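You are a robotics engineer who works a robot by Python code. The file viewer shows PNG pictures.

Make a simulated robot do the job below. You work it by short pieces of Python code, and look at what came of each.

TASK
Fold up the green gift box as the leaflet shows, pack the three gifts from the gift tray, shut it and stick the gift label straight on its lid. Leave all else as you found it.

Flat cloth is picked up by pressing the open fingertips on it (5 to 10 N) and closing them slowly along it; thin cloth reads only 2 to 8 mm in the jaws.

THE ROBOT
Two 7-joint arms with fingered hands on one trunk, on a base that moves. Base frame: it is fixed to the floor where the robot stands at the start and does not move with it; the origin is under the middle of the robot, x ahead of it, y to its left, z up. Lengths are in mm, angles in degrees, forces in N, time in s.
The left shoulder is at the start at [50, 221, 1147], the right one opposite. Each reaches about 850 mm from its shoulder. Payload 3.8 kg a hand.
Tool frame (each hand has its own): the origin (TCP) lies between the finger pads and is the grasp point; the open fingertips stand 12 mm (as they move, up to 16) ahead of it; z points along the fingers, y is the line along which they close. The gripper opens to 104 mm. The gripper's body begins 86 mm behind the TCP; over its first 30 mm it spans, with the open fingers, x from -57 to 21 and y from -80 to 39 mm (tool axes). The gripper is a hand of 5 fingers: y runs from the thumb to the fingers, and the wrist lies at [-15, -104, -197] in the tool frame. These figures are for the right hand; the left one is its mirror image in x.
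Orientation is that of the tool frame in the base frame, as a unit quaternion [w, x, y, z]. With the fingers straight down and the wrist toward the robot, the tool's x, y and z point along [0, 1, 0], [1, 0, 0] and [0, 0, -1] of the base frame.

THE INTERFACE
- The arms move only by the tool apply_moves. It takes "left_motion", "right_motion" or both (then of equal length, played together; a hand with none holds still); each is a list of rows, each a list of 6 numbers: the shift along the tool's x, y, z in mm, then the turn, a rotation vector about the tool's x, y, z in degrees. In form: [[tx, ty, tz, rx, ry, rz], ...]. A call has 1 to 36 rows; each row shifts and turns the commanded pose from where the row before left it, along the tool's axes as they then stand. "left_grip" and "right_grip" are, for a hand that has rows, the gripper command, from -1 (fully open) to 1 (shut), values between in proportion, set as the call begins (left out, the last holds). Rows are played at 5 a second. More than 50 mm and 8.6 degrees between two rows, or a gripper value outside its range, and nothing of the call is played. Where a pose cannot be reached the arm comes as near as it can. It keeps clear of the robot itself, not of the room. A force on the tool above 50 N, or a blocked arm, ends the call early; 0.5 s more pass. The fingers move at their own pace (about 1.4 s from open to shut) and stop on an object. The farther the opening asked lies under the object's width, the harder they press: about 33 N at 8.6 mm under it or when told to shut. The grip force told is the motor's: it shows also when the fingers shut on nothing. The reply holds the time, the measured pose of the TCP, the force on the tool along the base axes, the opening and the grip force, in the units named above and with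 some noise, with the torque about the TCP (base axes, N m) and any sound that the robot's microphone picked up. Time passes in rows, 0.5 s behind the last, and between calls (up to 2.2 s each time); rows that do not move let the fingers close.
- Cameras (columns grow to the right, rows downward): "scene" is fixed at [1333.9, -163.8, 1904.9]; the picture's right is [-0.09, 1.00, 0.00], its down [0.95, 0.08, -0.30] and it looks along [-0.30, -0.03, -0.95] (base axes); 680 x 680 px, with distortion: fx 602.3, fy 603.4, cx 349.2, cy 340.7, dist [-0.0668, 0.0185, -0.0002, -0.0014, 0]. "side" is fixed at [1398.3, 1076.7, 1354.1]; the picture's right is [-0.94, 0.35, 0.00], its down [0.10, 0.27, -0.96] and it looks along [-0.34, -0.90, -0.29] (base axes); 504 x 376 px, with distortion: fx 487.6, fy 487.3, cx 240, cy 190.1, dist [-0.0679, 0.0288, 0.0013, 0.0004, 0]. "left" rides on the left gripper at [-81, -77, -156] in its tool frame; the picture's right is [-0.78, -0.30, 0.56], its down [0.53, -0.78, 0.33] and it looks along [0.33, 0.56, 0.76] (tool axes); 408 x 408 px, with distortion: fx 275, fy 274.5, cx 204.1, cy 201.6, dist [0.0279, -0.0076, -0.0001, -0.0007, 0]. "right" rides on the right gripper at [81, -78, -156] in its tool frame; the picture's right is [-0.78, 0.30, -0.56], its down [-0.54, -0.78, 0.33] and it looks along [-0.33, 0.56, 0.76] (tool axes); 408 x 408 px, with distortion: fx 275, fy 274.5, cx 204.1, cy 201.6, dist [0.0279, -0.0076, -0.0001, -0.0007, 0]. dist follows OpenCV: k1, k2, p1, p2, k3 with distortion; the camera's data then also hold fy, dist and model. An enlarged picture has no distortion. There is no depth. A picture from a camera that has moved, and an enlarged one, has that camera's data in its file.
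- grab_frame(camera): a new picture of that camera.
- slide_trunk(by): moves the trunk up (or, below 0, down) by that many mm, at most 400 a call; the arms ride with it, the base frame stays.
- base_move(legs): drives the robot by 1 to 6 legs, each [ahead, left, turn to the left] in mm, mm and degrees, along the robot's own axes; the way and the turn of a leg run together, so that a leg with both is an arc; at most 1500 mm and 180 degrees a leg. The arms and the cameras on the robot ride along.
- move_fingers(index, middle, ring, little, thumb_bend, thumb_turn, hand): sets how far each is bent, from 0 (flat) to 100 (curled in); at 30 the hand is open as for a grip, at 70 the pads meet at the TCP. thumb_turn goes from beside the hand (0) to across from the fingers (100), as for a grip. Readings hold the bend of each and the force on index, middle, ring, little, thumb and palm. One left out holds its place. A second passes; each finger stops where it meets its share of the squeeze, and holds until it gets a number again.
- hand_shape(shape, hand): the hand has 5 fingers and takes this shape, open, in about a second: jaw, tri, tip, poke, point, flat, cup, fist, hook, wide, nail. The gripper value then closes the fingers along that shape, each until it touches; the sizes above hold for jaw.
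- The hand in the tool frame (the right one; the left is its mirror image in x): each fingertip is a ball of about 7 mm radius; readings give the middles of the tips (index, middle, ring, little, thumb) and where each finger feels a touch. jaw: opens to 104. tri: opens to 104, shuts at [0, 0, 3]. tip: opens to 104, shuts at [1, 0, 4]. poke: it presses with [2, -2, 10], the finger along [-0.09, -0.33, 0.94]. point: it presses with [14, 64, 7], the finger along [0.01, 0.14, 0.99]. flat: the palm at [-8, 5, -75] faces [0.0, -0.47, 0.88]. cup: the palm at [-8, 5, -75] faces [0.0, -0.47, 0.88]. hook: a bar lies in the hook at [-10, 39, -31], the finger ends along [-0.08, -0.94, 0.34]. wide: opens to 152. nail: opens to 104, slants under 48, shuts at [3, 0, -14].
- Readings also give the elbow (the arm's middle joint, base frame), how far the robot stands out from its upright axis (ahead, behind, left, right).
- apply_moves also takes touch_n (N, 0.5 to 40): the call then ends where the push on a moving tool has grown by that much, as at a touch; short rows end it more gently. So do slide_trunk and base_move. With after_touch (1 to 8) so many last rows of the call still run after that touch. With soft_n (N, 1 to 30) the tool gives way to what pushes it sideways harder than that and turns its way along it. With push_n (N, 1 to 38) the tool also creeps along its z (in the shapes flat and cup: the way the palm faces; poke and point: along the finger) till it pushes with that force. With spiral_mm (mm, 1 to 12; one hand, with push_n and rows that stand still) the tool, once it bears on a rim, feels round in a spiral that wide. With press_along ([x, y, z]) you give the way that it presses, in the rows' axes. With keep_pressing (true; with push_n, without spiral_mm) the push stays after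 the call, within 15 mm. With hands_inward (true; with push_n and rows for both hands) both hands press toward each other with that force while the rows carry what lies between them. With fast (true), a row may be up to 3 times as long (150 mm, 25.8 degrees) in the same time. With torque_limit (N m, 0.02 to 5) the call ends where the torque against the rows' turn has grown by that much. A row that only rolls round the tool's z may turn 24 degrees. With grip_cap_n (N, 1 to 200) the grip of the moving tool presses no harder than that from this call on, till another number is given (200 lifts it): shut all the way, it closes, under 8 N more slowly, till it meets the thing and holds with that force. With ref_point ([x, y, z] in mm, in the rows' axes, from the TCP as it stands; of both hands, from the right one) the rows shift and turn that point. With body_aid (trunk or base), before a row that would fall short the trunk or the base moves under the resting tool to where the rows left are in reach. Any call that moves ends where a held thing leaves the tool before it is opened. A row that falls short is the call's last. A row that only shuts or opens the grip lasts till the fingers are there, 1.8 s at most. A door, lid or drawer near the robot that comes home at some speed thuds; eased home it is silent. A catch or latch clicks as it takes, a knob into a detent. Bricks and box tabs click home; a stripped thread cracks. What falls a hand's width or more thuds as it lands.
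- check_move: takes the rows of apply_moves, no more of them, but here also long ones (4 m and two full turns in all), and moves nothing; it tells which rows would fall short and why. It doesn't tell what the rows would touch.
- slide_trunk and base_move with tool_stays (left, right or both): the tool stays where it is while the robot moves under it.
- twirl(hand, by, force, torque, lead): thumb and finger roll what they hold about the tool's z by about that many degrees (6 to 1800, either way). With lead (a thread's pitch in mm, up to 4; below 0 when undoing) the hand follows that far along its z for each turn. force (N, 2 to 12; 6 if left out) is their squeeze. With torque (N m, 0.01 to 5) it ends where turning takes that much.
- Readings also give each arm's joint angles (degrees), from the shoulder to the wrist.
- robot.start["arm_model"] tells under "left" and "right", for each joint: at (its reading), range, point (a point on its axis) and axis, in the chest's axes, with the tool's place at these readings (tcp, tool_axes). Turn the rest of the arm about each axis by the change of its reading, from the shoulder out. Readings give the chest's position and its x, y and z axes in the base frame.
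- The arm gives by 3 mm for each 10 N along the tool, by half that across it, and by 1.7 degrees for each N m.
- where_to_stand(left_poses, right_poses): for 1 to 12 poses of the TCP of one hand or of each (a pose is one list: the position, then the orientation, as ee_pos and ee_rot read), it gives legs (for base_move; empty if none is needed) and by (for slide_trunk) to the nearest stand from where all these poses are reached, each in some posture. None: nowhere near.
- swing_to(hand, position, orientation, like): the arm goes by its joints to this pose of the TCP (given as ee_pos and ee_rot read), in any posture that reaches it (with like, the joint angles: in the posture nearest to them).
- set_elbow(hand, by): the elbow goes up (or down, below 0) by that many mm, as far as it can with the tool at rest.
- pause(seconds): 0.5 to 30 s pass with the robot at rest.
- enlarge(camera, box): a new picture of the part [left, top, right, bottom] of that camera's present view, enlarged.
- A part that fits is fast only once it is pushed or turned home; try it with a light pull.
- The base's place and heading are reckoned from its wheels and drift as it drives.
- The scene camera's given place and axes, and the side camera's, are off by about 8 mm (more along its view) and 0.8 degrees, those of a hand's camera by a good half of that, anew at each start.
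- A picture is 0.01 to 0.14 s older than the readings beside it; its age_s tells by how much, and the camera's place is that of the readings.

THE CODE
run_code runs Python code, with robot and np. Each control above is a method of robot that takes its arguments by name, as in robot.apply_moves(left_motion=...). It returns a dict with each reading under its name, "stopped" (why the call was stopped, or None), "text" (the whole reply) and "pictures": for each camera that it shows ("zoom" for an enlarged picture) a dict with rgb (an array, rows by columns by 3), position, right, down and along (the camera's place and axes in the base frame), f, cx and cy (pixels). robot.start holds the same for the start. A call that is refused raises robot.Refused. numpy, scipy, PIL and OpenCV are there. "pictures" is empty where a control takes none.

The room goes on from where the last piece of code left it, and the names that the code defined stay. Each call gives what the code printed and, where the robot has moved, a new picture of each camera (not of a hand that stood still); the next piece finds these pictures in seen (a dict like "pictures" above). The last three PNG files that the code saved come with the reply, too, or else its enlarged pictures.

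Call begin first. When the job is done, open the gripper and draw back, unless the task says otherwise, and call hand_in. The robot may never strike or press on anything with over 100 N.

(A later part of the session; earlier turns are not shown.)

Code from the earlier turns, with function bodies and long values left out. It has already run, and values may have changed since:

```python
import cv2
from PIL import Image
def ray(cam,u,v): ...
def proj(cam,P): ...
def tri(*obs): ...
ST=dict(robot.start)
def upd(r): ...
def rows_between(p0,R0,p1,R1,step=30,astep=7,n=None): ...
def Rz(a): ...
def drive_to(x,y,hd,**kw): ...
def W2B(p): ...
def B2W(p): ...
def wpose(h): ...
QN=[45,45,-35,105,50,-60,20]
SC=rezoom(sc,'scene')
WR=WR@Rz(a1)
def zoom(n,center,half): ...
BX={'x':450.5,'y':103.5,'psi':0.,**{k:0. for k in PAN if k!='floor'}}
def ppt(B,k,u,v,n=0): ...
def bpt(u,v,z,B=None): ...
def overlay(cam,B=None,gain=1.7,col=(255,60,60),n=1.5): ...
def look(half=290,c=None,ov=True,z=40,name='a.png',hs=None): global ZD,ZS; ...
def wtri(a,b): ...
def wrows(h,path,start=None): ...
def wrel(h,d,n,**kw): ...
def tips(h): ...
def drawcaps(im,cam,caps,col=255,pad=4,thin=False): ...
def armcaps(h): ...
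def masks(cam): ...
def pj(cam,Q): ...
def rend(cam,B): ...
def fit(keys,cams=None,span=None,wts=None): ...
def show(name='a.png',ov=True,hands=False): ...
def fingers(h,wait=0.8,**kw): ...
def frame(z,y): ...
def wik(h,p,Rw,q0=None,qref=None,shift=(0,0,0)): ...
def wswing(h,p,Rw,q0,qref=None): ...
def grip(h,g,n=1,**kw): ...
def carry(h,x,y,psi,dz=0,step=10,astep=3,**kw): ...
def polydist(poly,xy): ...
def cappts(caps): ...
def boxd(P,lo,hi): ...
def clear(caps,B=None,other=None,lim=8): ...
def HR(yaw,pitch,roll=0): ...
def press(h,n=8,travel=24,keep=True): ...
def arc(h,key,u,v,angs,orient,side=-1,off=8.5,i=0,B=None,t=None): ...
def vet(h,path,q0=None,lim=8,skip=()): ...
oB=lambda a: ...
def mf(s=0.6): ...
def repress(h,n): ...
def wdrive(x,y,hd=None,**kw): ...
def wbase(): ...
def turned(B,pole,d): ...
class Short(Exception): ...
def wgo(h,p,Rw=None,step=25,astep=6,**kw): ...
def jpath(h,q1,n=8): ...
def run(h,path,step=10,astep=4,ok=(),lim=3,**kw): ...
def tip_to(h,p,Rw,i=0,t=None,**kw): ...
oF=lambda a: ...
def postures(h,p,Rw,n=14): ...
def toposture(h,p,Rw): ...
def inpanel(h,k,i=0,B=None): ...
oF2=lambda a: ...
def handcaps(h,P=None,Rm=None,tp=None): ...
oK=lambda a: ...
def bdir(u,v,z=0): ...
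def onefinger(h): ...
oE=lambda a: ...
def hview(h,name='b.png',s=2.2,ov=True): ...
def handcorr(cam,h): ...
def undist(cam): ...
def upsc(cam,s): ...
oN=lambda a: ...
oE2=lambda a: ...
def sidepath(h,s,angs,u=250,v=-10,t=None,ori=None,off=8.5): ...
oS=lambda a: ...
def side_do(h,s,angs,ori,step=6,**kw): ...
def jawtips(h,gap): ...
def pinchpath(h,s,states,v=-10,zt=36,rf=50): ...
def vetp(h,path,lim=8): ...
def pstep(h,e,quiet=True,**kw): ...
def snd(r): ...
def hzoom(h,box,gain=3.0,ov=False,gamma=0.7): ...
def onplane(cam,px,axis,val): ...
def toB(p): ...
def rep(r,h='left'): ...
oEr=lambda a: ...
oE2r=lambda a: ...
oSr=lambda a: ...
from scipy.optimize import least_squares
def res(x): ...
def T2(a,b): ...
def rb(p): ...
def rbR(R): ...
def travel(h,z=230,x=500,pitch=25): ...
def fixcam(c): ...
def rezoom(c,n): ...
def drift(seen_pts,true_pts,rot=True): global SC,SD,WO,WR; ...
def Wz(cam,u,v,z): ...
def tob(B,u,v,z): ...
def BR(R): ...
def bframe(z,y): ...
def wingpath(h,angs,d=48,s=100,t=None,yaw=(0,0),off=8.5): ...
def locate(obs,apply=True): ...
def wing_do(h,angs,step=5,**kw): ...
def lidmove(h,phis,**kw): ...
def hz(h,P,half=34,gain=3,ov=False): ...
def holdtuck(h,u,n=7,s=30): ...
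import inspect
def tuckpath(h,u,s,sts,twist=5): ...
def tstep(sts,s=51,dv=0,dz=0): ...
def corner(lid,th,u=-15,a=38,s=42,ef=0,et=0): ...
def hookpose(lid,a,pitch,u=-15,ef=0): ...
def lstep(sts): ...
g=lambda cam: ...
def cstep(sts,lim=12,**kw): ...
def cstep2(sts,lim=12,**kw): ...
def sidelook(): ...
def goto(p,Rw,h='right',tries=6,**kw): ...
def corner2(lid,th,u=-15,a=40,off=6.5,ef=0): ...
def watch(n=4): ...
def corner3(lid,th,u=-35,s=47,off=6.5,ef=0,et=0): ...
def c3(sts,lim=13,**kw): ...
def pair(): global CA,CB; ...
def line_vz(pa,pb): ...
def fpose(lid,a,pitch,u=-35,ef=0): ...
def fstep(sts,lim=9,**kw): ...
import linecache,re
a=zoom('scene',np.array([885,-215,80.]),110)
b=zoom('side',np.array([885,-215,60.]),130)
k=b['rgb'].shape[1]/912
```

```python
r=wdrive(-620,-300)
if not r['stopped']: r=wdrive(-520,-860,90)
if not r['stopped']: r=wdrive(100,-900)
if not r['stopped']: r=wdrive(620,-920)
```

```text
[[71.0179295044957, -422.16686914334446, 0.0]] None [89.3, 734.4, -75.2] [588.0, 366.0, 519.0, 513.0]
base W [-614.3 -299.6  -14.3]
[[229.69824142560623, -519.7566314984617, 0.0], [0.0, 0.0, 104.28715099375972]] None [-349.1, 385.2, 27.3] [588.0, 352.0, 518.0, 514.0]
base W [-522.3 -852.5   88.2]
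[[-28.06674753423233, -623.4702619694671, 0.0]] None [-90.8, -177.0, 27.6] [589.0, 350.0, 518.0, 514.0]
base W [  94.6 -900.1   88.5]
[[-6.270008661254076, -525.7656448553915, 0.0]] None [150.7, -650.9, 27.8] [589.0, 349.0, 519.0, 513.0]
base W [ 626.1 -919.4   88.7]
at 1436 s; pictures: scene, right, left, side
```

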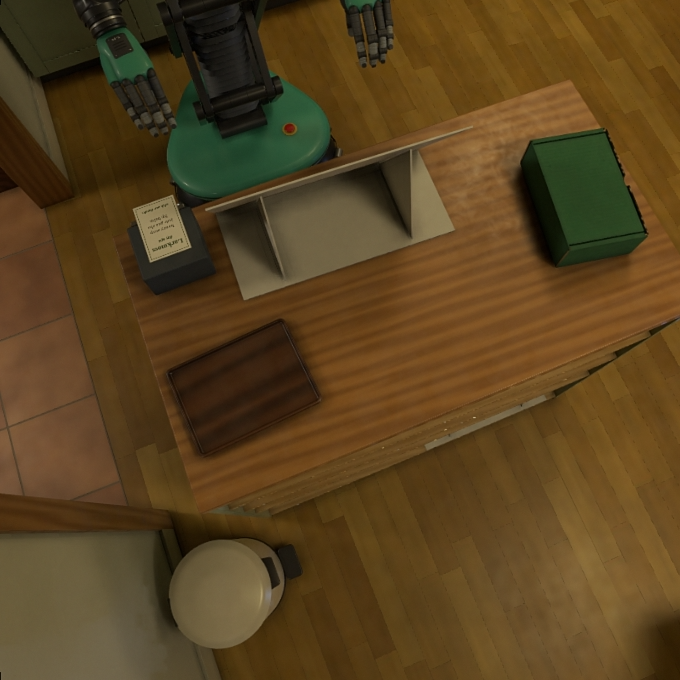

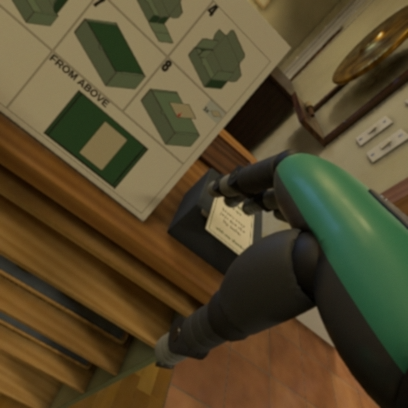

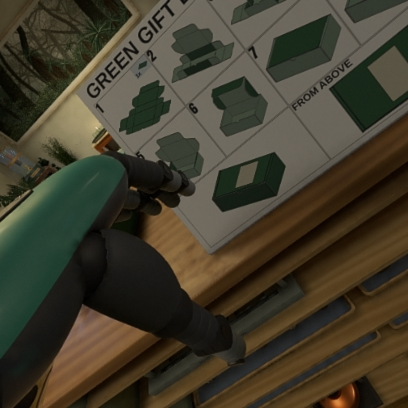

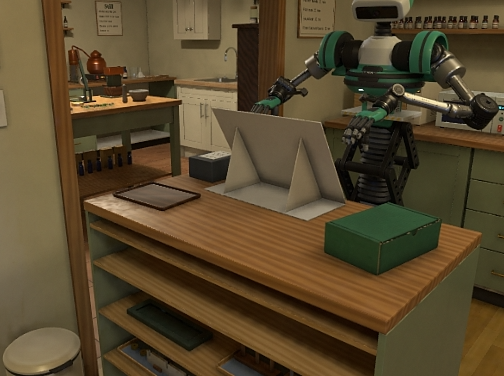

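```python
i1,c1=hzoom('right',[35,70,165,200],gain=3.2);i2,c2=hzoom('left',[200,130,300,230],gain=4.5);i3,c3_=hzoom('right',[135,70,235,170],gain=3.2)
R_=lambda im,a:np.array(Image.fromarray(cv2.resize(im,(800,800),interpolation=cv2.INTER_CUBIC)).rotate(a,resample=Image.BICUBIC))
Image.fromarray(cv2.resize(i1,(816,816),interpolation=cv2.INTER_CUBIC)).save('a.png')
Image.fromarray(np.hstack([R_(i2,-28),R_(i3,40)])).save('b.png')
```

```text
at 1436 s; pictures: a.png, b.png
```

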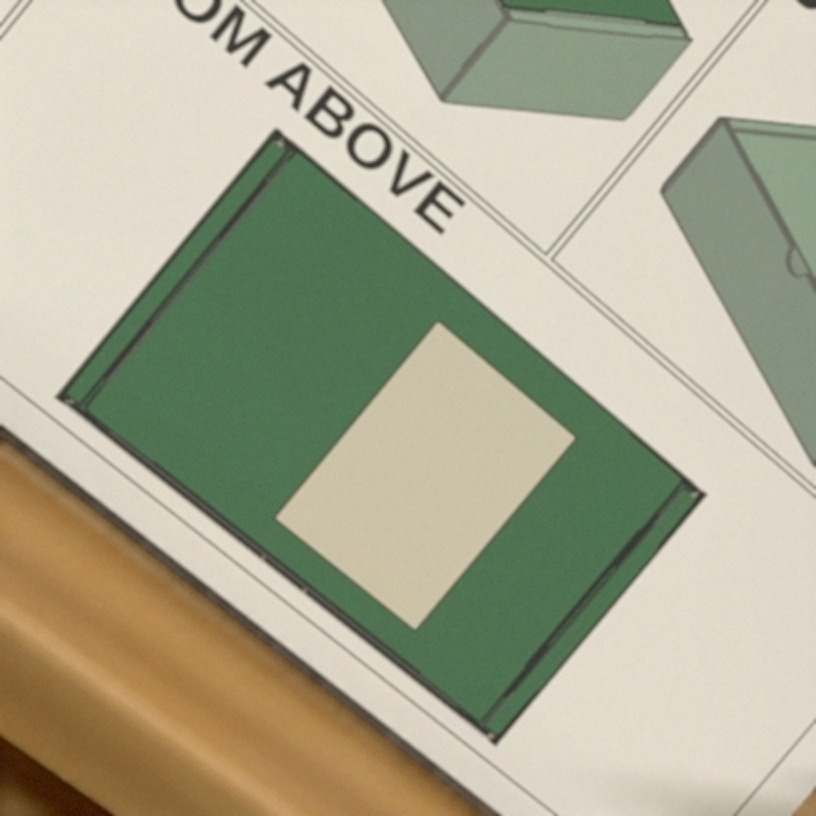

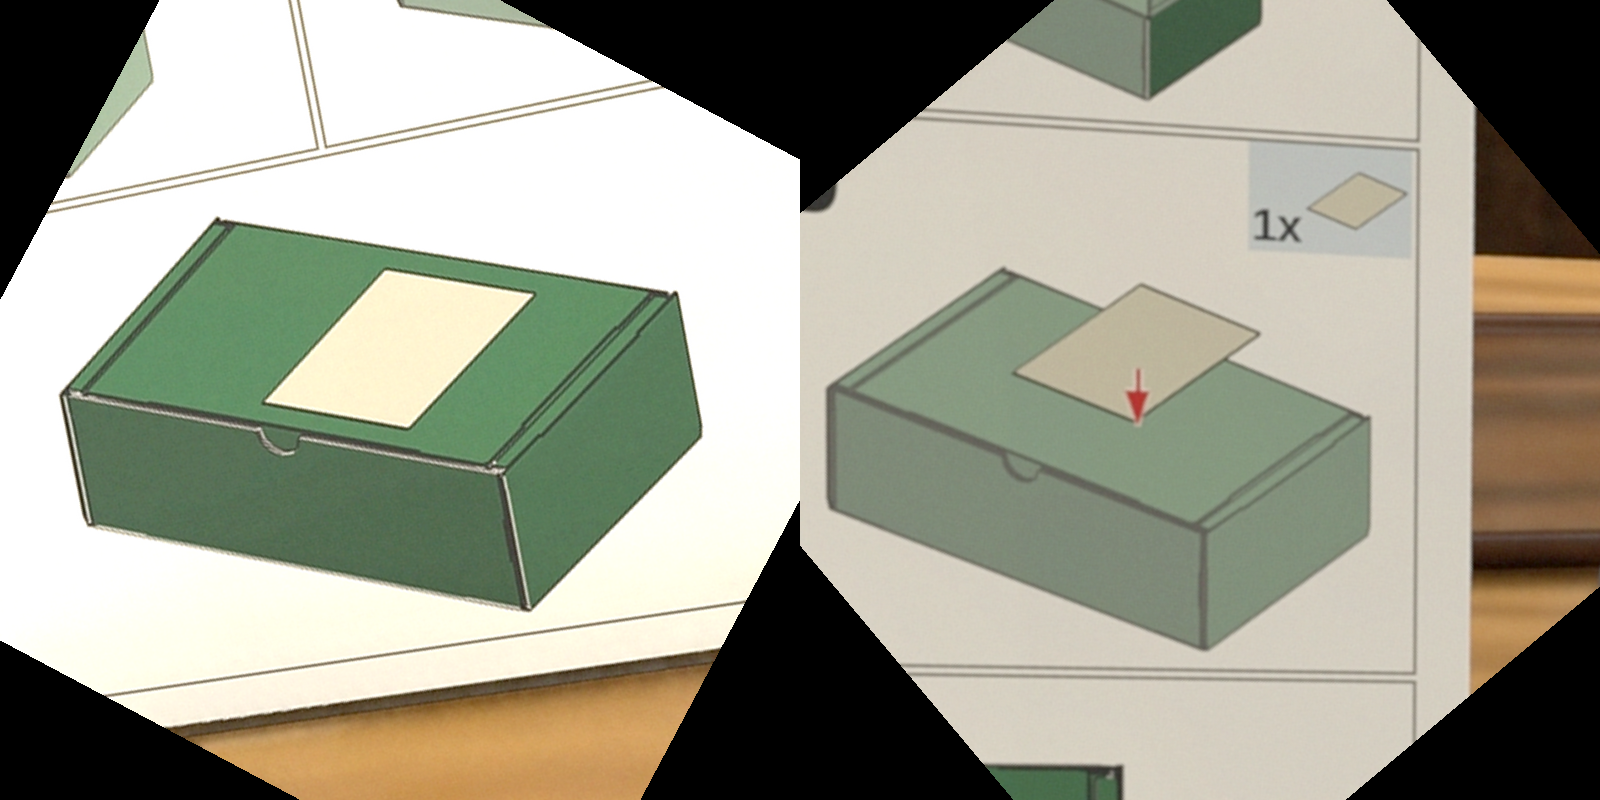

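```python
Hm=cv2.getPerspectiveTransform(np.float32([(276,129),(707,494),(496,744),(57,398)]),np.float32([(-115.5,77),(115.5,77),(115.5,-77),(-115.5,-77)]))
Lc=cv2.perspectiveTransform(np.float32([[(438,321),(576,438),(415,631),(275,519)]]),Hm)[0];print(Lc,Lc.mean(0))
print(cv2.perspectiveTransform(np.float32([[(295,153),(684,483),(480,722),(88,411),(284,573)]]),Hm)[0])
r=wdrive(720,-900,90)
wgo('right',np.array([900,-400,150.]),HR(90,0))
cam=hview('right','a.png',ov=False)
```

```text
[[-17.7  58.1]
 [ 57.2  57.7]
 [ 57.3 -58.9]
 [-17.5 -58.6]] [19.8 -0.4]
[[-103.9   74.3]
 [ 104.8   74. ]
 [ 104.   -73.5]
 [-102.9  -73. ]
 [  -0.5  -75.6]]
[[21.530355054016958, -93.4307620335459, 0.0], [0.0, 0.0, 1.2871509937597239]] None [215.7, -721.4, 29.0] [589.0, 363.0, 517.0, 515.0]
base W [ 719.3 -896.9   89.9]
right W [ 899.  -399.   151.3] F [-0.2 -0.3  0.1] ff [0.0, 0.0, 0.0, 0.0, 0.1, 0.1] q [7, 45, -30, 128, -14, -56, 59]
at 1440 s; pictures: scene, right, left, side, a.png
```

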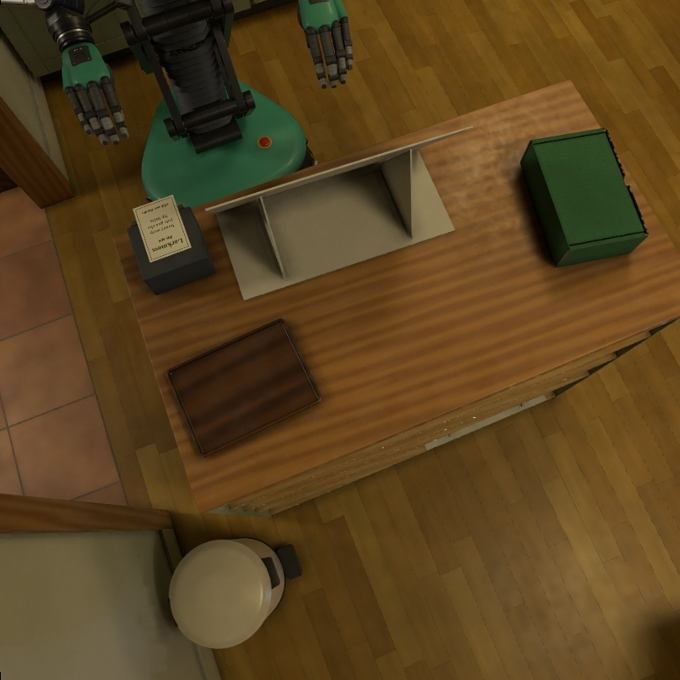

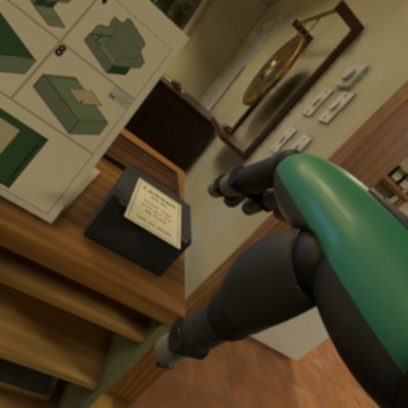

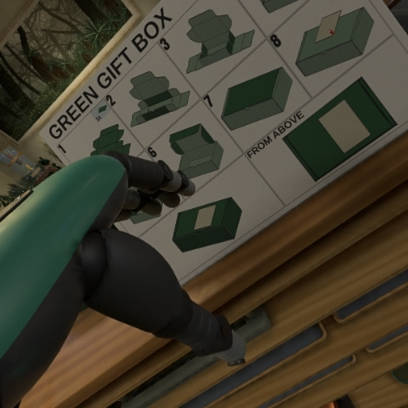

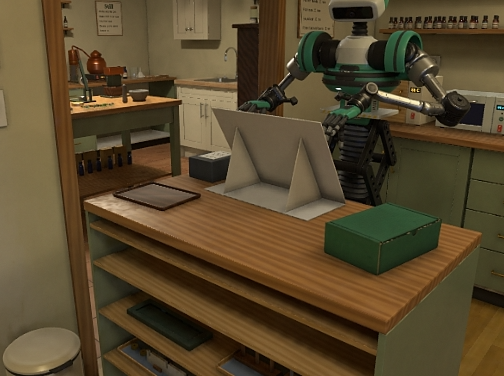

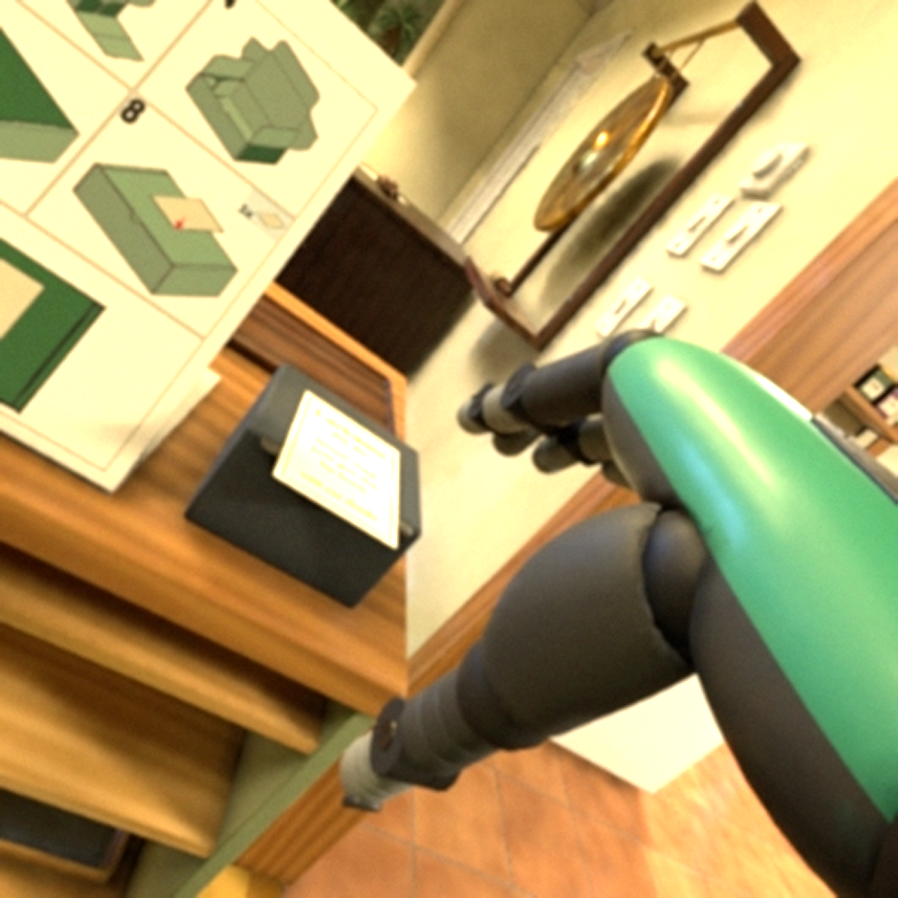

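```python
for dz in(0,-100,-180):
  for al in(10,20,30):
    q,e,a,pts=wik('right',np.array([892,-260,75.]),HR(90,al-55),QN,QN,shift=(0,0,dz));print(dz,al,np.round(q).astype(int).tolist(),round(e,1),np.round(pts[3]),np.round(pts[5]))
im,LC=hzoom('right',[105,165,200,260],gain=1.8);Image.fromarray(cv2.resize(im,(816,816),interpolation=cv2.INTER_CUBIC)).save('a.png')
```

```text
0 10 [20, 10, -25, 55, 36, 49, -19] 0.1 [ 978. -762.  147.] [ 907. -473.    7.]
0 20 [14, 7, -16, 69, 35, 30, -25] 0.1 [ 970. -792.  135.] [ 907. -481.   45.]
0 30 [10, -1, -4, 79, 24, 10, -25] 0.0 [ 932. -808.  129.] [ 907. -483.   84.]
-100 10 [13, 7, -13, 81, 32, 29, -25] 0.0 [ 970. -795.   34.] [ 907. -473.    7.]
-100 20 [10, -2, -4, 89, 22, 10, -24] 0.0 [ 930. -809.   29.] [ 907. -481.   45.]
-100 30 [10, -7, 0, 96, 2, -8, -9] 0.1 [ 904. -808.   31.] [ 907. -483.   84.]
-180 10 [13, 0, -5, 94, 24, 13, -25] 0.0 [ 939. -796.  -48.] [ 907. -473.    7.]
-180 20 [12, -7, 0, 100, 6, -4, -14] 0.1 [ 905. -798.  -46.] [ 907. -481.   45.]
-180 30 [15, 0, -6, 105, -15, -22, 15] 0.1 [ 940. -785.  -44.] [ 907. -483.   84.]
at 1440 s; pictures: a.png
```

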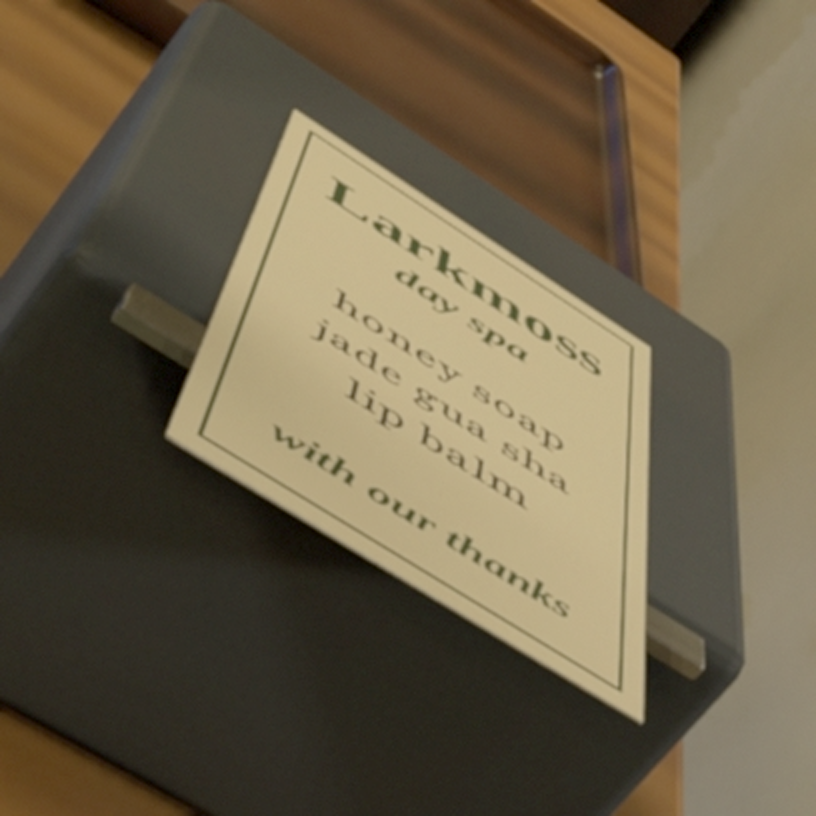

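```python
LP=np.array([[-38.1,57.1,0],[38.1,57.1,0],[38.1,-57.1,0],[-38.1,-57.1,0]])
def labfit(cam,px,x0,fixz=None):
    def res(x):
        P=LP@Rz(x[3]).T+[x[0],x[1],x[2] if fixz is None else fixz]
        return np.concatenate([proj(cam,W2B(p))[0]-np.array(q)/2 for p,q in zip(P,px)])
    s=least_squares(res,x0);print(np.round(s.x,2),np.round(s.fun,1));return s.x
px=[(295,109),(652,347),(644,725),(165,436)]
x=labfit(LC,px,[892,-216,74,0]);x2=labfit(LC,px,[892,-216,74,0],74.)
i2,c2=hzoom('left',[0,0,408,408],gain=3)
print(B2W(LC['position']))
```

```text
[ 899.5 -229.4   76.3   -0.9] [ 0.1  0.   0.5 -0.3 -0.1 -0.5 -0.3  0.6]
[ 900.5 -225.5   74.    -0.9] [ 0.3  2.2 -1.1  0.5 -1.9 -2.   1.2  1.2]
[ 818.  -553.6  237. ]
at 1440 s; pictures: 1678_zoom.png
```

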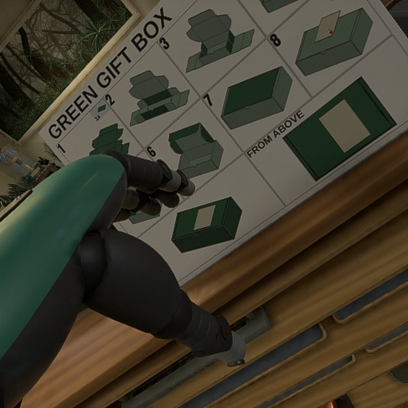

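```python
drift([[899.5,-229.4,0],[899.5,-229.4,0]],[[892.3,-216.3,0],[892.3,-216.3,0]],rot=-0.4)
LAB=np.array([892.3,-216.3,76.0,-0.5])
grip('right',1-36/52,2,grip_cap_n=15)
def pinchpose(al,d=12,twist=3,back=0,dz=0):
    Rw=HR(90+LAB[3],al-55)@Rz(-twist)
    c=LAB[:3]+Rz(LAB[3])@np.array([0,-57.1+d,dz])
    return c-Rw@np.array([-1,0,3.5])-Rz(LAB[3])@np.array([0,back,0.]),Rw
p,Rw=pinchpose(18,back=45)
vet('right',[(p,Rw,BX),(*pinchpose(18),BX)])
run('right',[(p+[0,-30,15],Rw),(p,Rw)],step=15,astep=4)
print(np.round(tips('right'),1));print(ST['right_elbow'] if 'right_elbow' in ST else [k for k in ST if 'elbow' in k])
im,LC=hz('right',LAB[:3]+[0,-20,0],half=85,gain=1.8);Image.fromarray(cv2.resize(im,(816,816),interpolation=cv2.INTER_CUBIC)).save('a.png')
```

```text
shift [  7.2 -13.1] turn -0.40 left over [[0.0, 0.0], [0.0, 0.0]]
right W [ 892.9 -386.   151.4] F [ 0.   0.1 -1. ] ff [0.0, 0.1, 0.1, 0.1, 0.0, 0.0] q [7, 45, -30, 128, -14, -56, 59]  
   open 34.0 force 0.1
0 [ 890.5 -309.7   77. ] [42, 41, -87, 83, -76, -71, 133]  {}
1 [ 890.9 -264.7   77. ] [47, 36, -90, 73, -74, -68, 137]  {}
right W [ 892.5 -309.3   75.1] F [-0.3  0.5 -0.6] ff [0.0, 0.0, 0.1, 0.0, 0.0, 0.0] q [10, 27, -38, 82, -112, -45, 136]  
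[[ 885.6 -298.    97.8]
 [ 902.7 -298.5   98.3]
 [ 918.3 -301.7   99.7]
 [ 932.4 -312.3  106.6]
 [ 893.9 -314.8   49.6]]
[453.9, -978.5, 1031.0]
at 1445 s; pictures: scene, right, side, a.png
```

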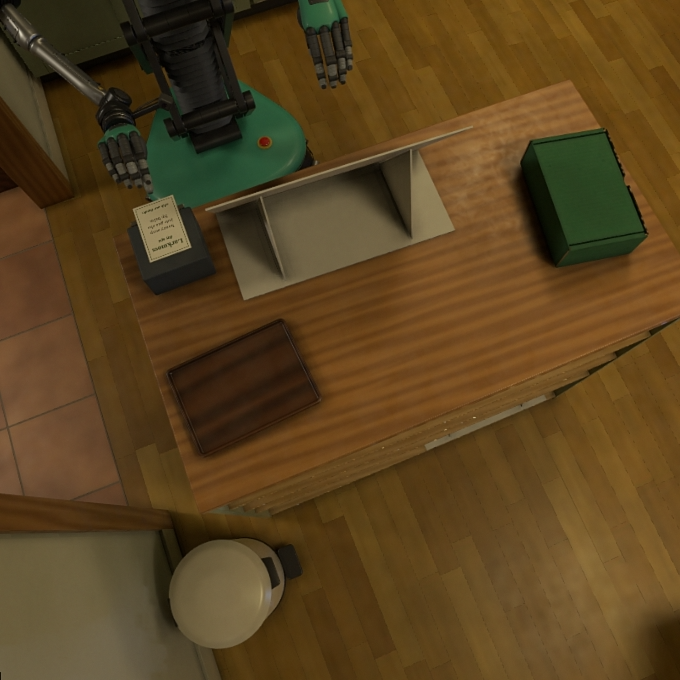

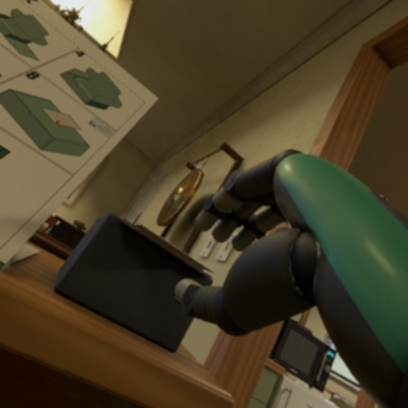

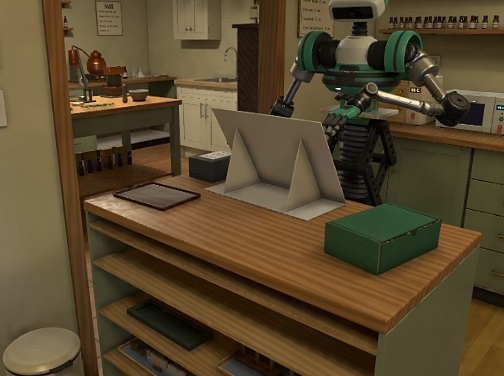

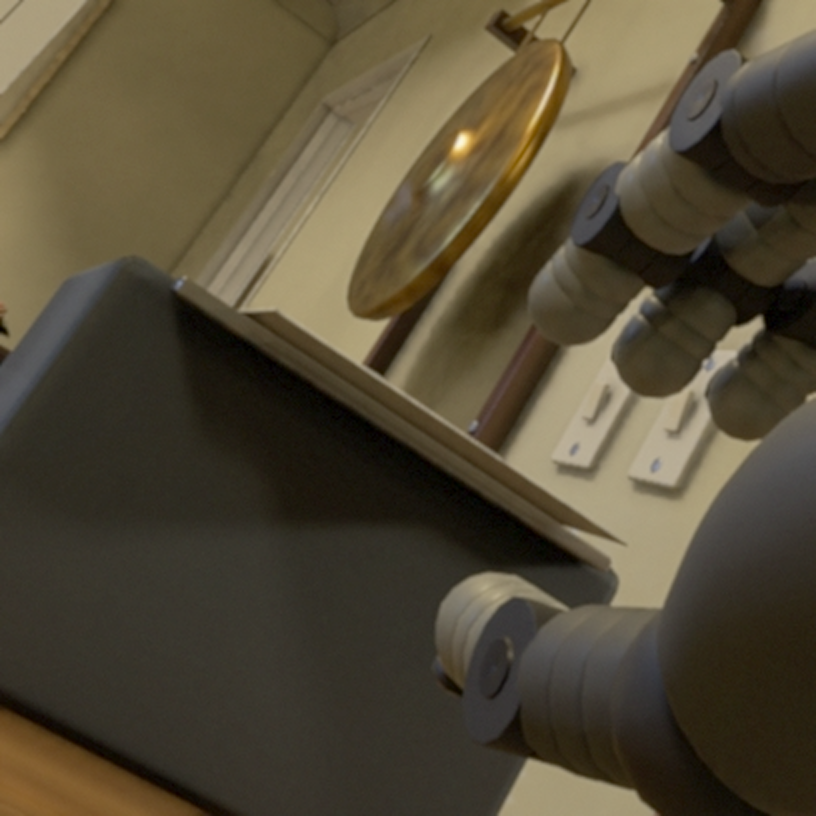

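```python
for q,pp in zip(LP[[3,2]],((273,309),(627,545))):
    P=LAB[:3]+Rz(LAB[3])@q;o,d=ray(LC,pp[0]/2,pp[1]/2);o=B2W(o);d=WR.T@d
    print(P,proj(LC,W2B(P))[0]*2,pp,o+d*(P[0]-o[0])/d[0],o+d*(P[1]-o[1])/d[1])
LC1=LC
p,Rw=pinchpose(18,back=12);run('right',[(p,Rw)],step=8)
im,LC=hz('right',LAB[:3]+[0,-50,0],half=85,gain=1.8);Image.fromarray(cv2.resize(im,(816,816),interpolation=cv2.INTER_CUBIC)).save('a.png')
c=zoom('scene',np.array([892,-260,80.]),90);im=np.clip(c['rgb']*1.5,0,255).astype(np.uint8);drawcaps(im,c,handcaps('right'),(255,0,0),thin=True);Image.fromarray(im).save('b.png')
print(np.round(tips('right'),1))
```

```text
[ 853.7 -273.1   76. ] [292.  299.4] (273, 309) [ 853.7 -264.    74.3] [ 852.  -273.1   73.1]
[ 929.9 -273.7   76. ] [647.2 534.3] (627, 545) [ 929.9 -269.    73.1] [ 927.3 -273.7   72.5]
right W [ 889.4 -276.4   78.5] F [-0.7  0.7 -0.9] ff [0.0, 0.0, 0.0, 0.1, 0.0, 0.0] q [16, 24, -39, 76, -112, -43, 137]  
[[ 882.4 -264.8  101.1]
 [ 899.5 -265.3  101.7]
 [ 915.1 -268.6  103.2]
 [ 929.2 -279.1  110.3]
 [ 891.  -282.1   53.1]]
at 1446 s; pictures: scene, right, side, a.png, b.png
```

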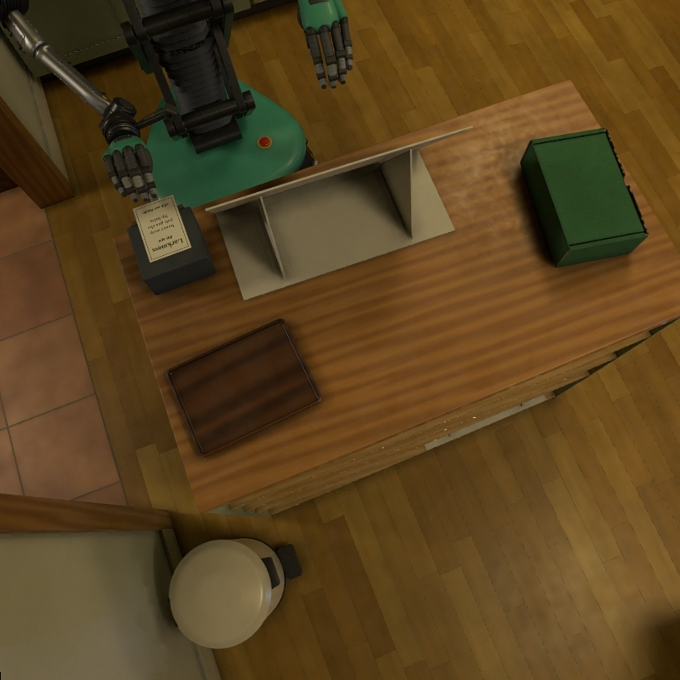

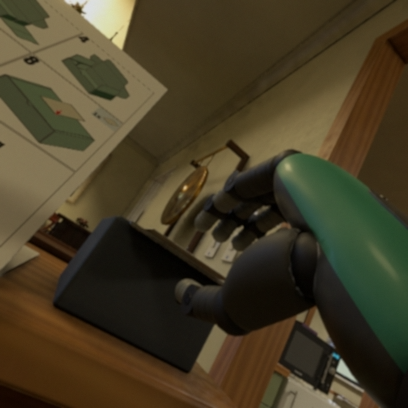

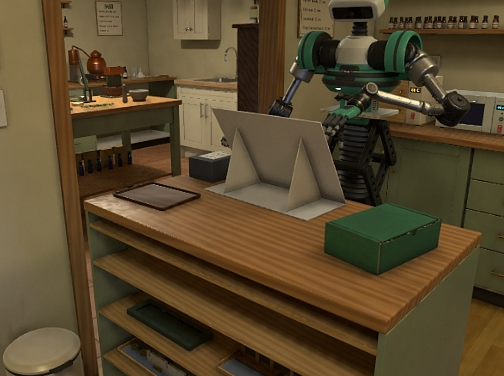

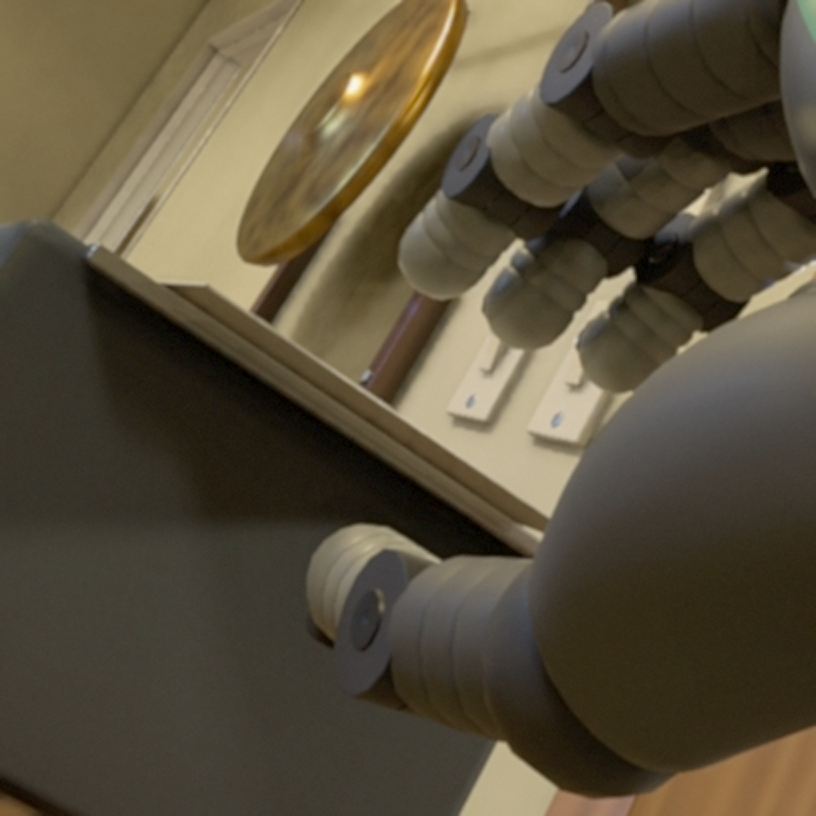

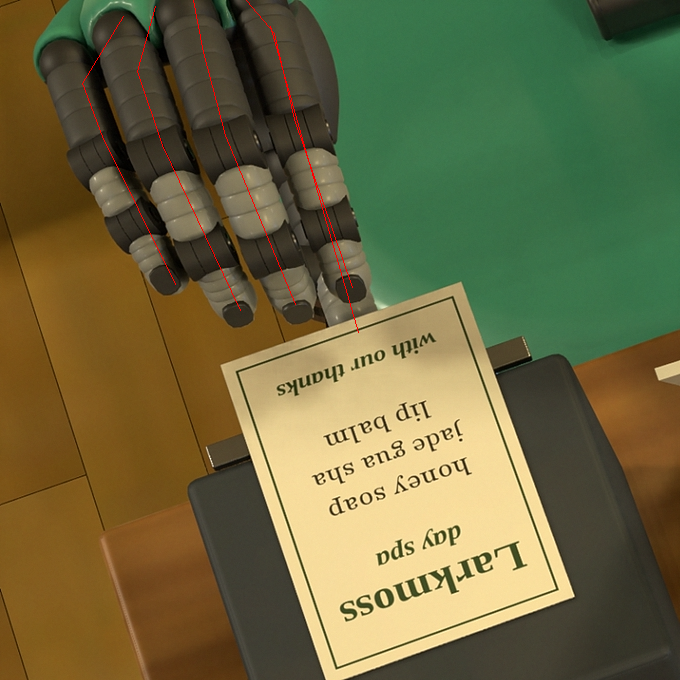

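```python
LAB[2]=73.5
p,Rw=pinchpose(18,d=12);run('right',[(p,Rw)],step=4);
p,Rw=pinchpose(18,d=12);run('right',[(p,Rw)],step=4);
grip('right',1-14/52,2,grip_cap_n=15);print(np.round(tips('right'),1))
grip('right',1,3,grip_cap_n=15);print(np.round(tips('right'),1));mf()
im,LC=hz('right',LAB[:3]+[0,-50,0],half=85,gain=1.8);Image.fromarray(cv2.resize(im,(816,816),interpolation=cv2.INTER_CUBIC)).save('a.png')
c=zoom('scene',np.array([892,-240,80.]),90);im=np.clip(c['rgb']*1.5,0,255).astype(np.uint8);Image.fromarray(im).save('b.png')
```

```text
right W [ 892.9 -264.2   74.3] F [0.5 0.9 0.3] ff [0.0, 0.1, 0.0, 0.0, 0.0, 0.0] q [19, 24, -40, 72, -113, -44, 140]  
right W [ 889.2 -265.7   74.6] F [ 0.  -0.8 -0.4] ff [0.0, 0.1, 0.1, 0.0, 0.0, 0.0] q [19, 23, -40, 72, -113, -44, 140]  
right W [ 889.5 -265.7   74.5] F [ 0.  -0.1 -0.3] ff [0.0, 0.0, 0.0, 0.1, 0.1, 0.0] q [19, 23, -40, 72, -113, -44, 140]  
   open 13.2 force 0.1
[[ 883.3 -257.9   85.1]
 [ 900.3 -257.7   87.5]
 [ 915.9 -260.    89.1]
 [ 931.  -271.    97.2]
 [ 890.2 -267.    58.9]]
right W [ 890.  -263.4   76.2] F [1.2 1.3 1.8] ff [8.1, 2.8, 4.2, 0.1, 12.8, 0.1] q [19, 23, -40, 71, -113, -44, 140]  
   open 0.2 force 15.3
[[ 884.3 -256.8   81.3]
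 [ 899.3 -258.5   81. ]
 [ 916.7 -262.    81.7]
 [ 932.1 -273.9   86.3]
 [ 888.8 -262.9   71.1]]
   mean F: L [0.01, -0.27, -0.18] [0.0, 0.1, 0.0, 0.1, 0.0, 0.0]  R [0.72, 1.46, 2.64] [8.5, 2.8, 4.1, 0.1, 12.6, 0.0]
at 1451 s; pictures: scene, right, side, a.png, b.png
```

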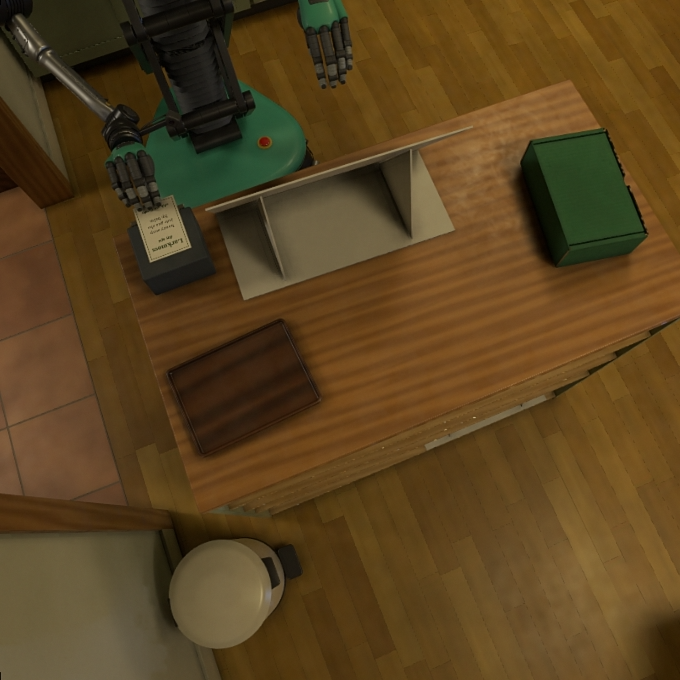

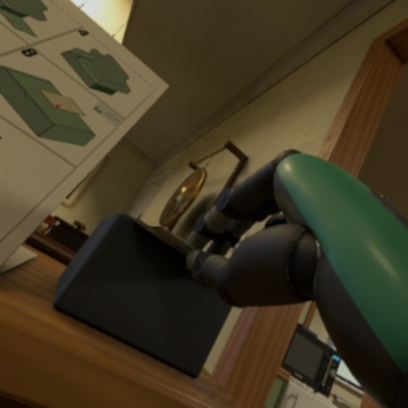

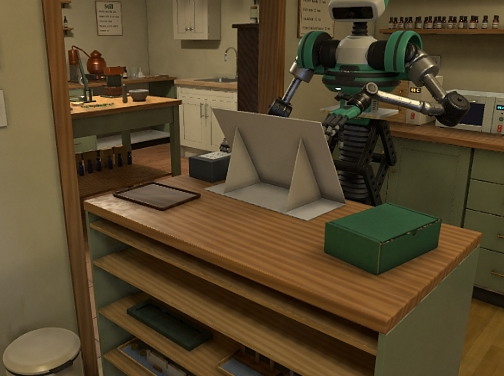

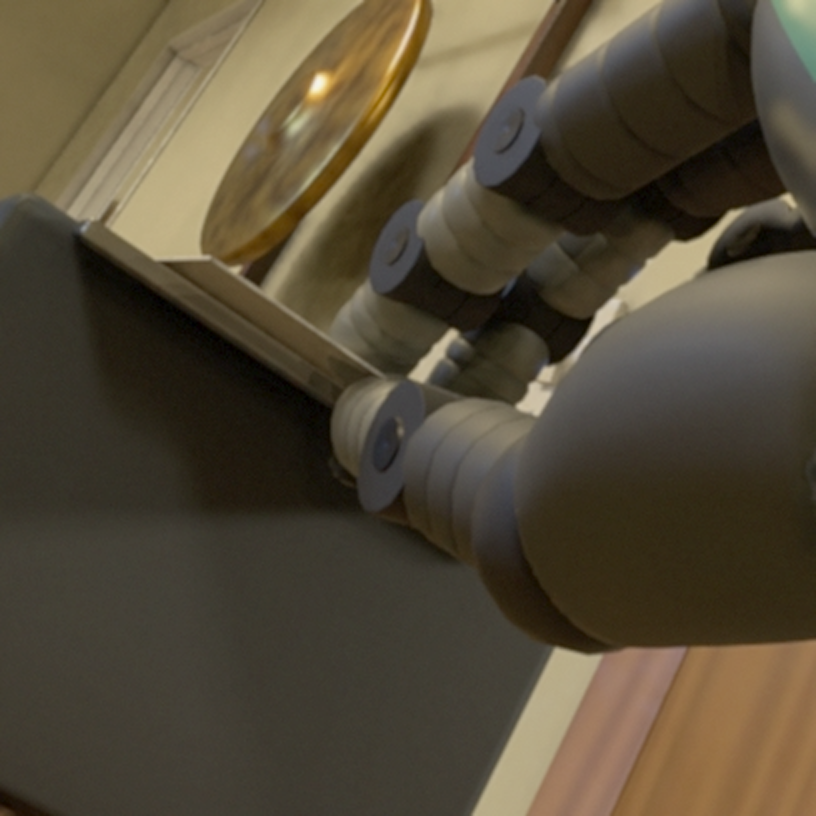

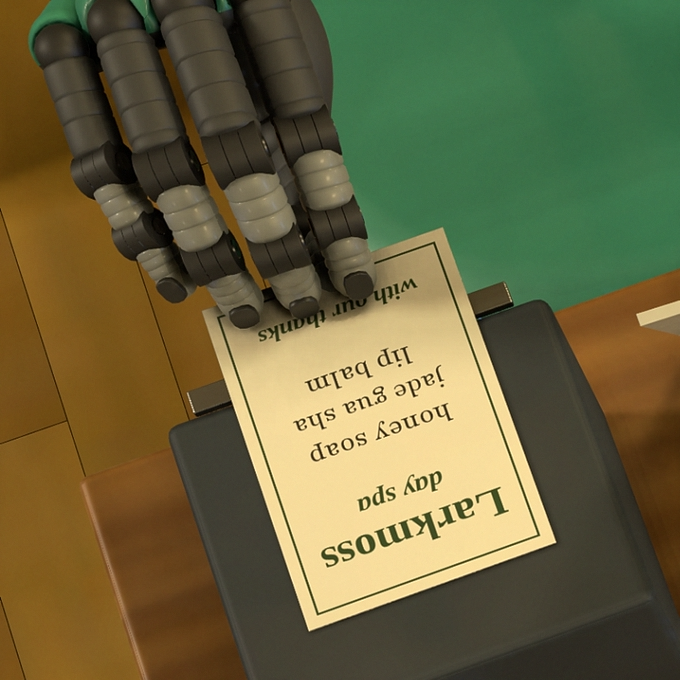

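```python
def peel(ds):
    for d in ds:
        r=upd(robot.apply_moves(right_motion=[[float(x) for x in wpose('right')[1].T@np.array(d,float)/2]+[0,0,0]]*2+[[0]*6]*2))
        print(np.round(wpose('right')[0],1),'F',np.round(WR.T@np.array(r['right_mean force']),2),r['right_finger forces'],r['right_opening'],r['stopped'] or '');snd(r)
        if np.linalg.norm(r['right_mean force'])>7: break
peel([(0,0,3),(0,0.5,3),(0,0.5,4),(0,1,4)])
def lablook(c=None,half=95):
    c=wpose('right')[0]+[0,40,-10] if c is None else c
    a=zoom('scene',c,half);b=zoom('side',c,half);im,cam=hz('right',c,half=100,gain=1.8)
    Image.fromarray(np.hstack([np.clip(a['rgb']*1.5,0,255).astype(np.uint8),cv2.resize(np.clip(b['rgb']*1.7,0,255).astype(np.uint8),(912,680))])).save('a.png')
    Image.fromarray(cv2.resize(im,(816,816),interpolation=cv2.INTER_CUBIC)).save('b.png');return a,b,cam
_=lablook()
```

```text
[ 889.3 -265.5   77.6] F [-0.3 -0.1  1. ] [9.0, 3.0, 2.2, 0.0, 13.4, 0.1] 0.2 
[ 887.6 -265.5   80.2] F [-0.3 -0.   0.1] [9.1, 2.4, 1.9, 0.1, 13.0, 0.0] 0.2 
[ 890.  -264.7   84.5] F [0.  0.1 0.2] [8.7, 1.8, 1.7, 0.1, 12.1, 0.0] 0.2 
[ 888.3 -264.4   90.1] F [0.3 0.2 0.4] [8.7, 1.9, 1.7, 0.0, 11.9, 0.0] 0.2
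at 1454 s; pictures: scene, right, side, a.png, b.png
```

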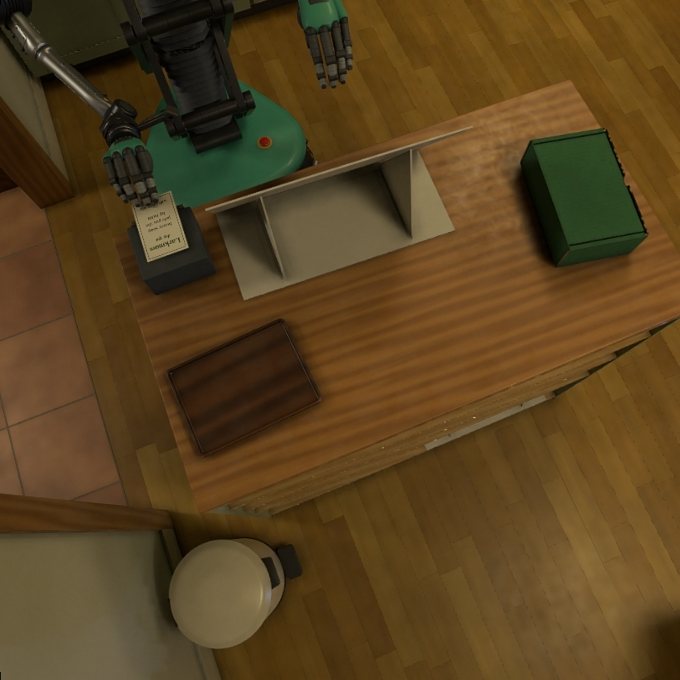

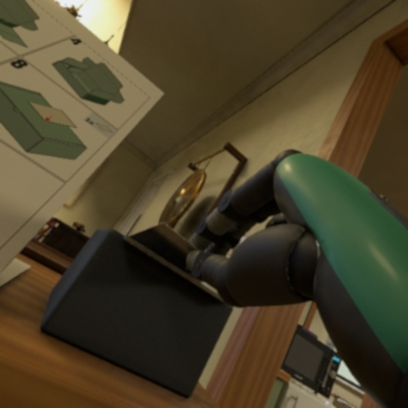

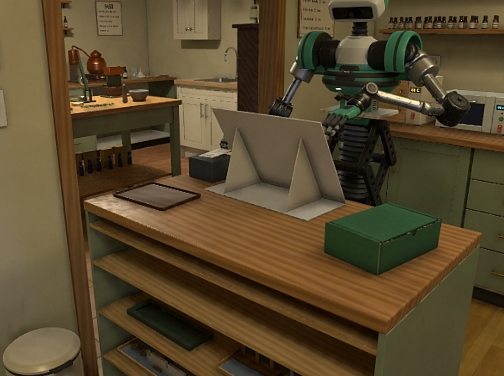

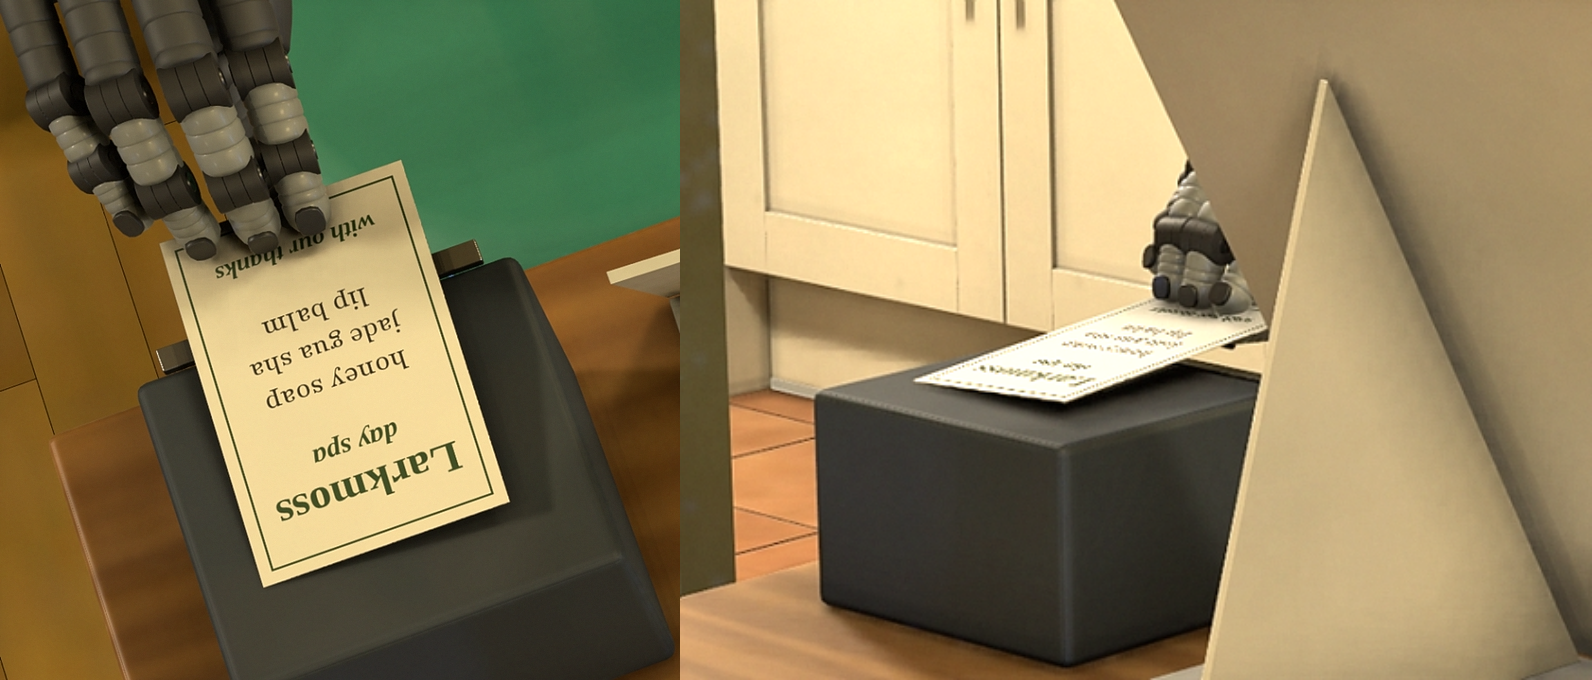

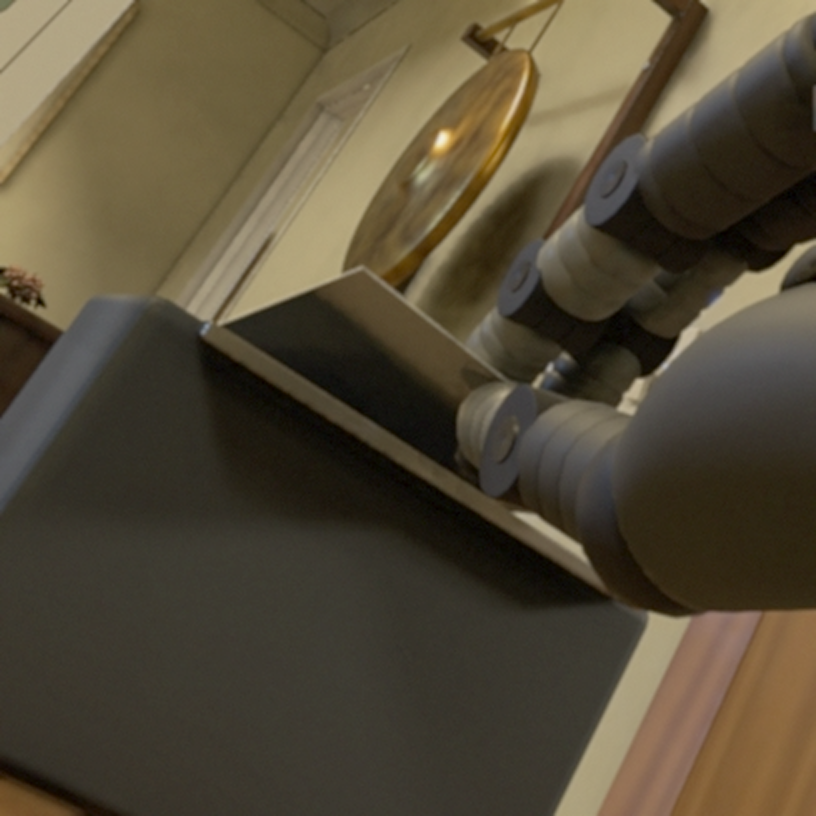

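```python
peel([(0,0,6),(0,0,10),(0,0,14),(0,0,20)])
A_,B_,C_=lablook(wpose('right')[0]+[0,45,-20],100)
```

```text
[ 887.8 -264.1   95.2] F [0.  0.2 0.4] [9.4, 1.1, 2.1, 0.0, 12.5, 0.1] 0.2 
[ 889.1 -263.2  106.4] F [-0.2  0.1  0. ] [9.7, 1.0, 2.1, 0.0, 12.6, 0.0] 0.2 
[ 888.6 -263.4  119.1] F [-0.   0.1  0.2] [9.8, 0.7, 2.2, 0.1, 12.7, 0.0] 0.2 
[ 889.  -263.9  140.1] F [0.3 0.1 0.1] [9.8, 1.3, 1.5, 0.0, 12.7, 0.0] 0.2
at 1458 s; pictures: scene, right, side, a.png, b.png
```

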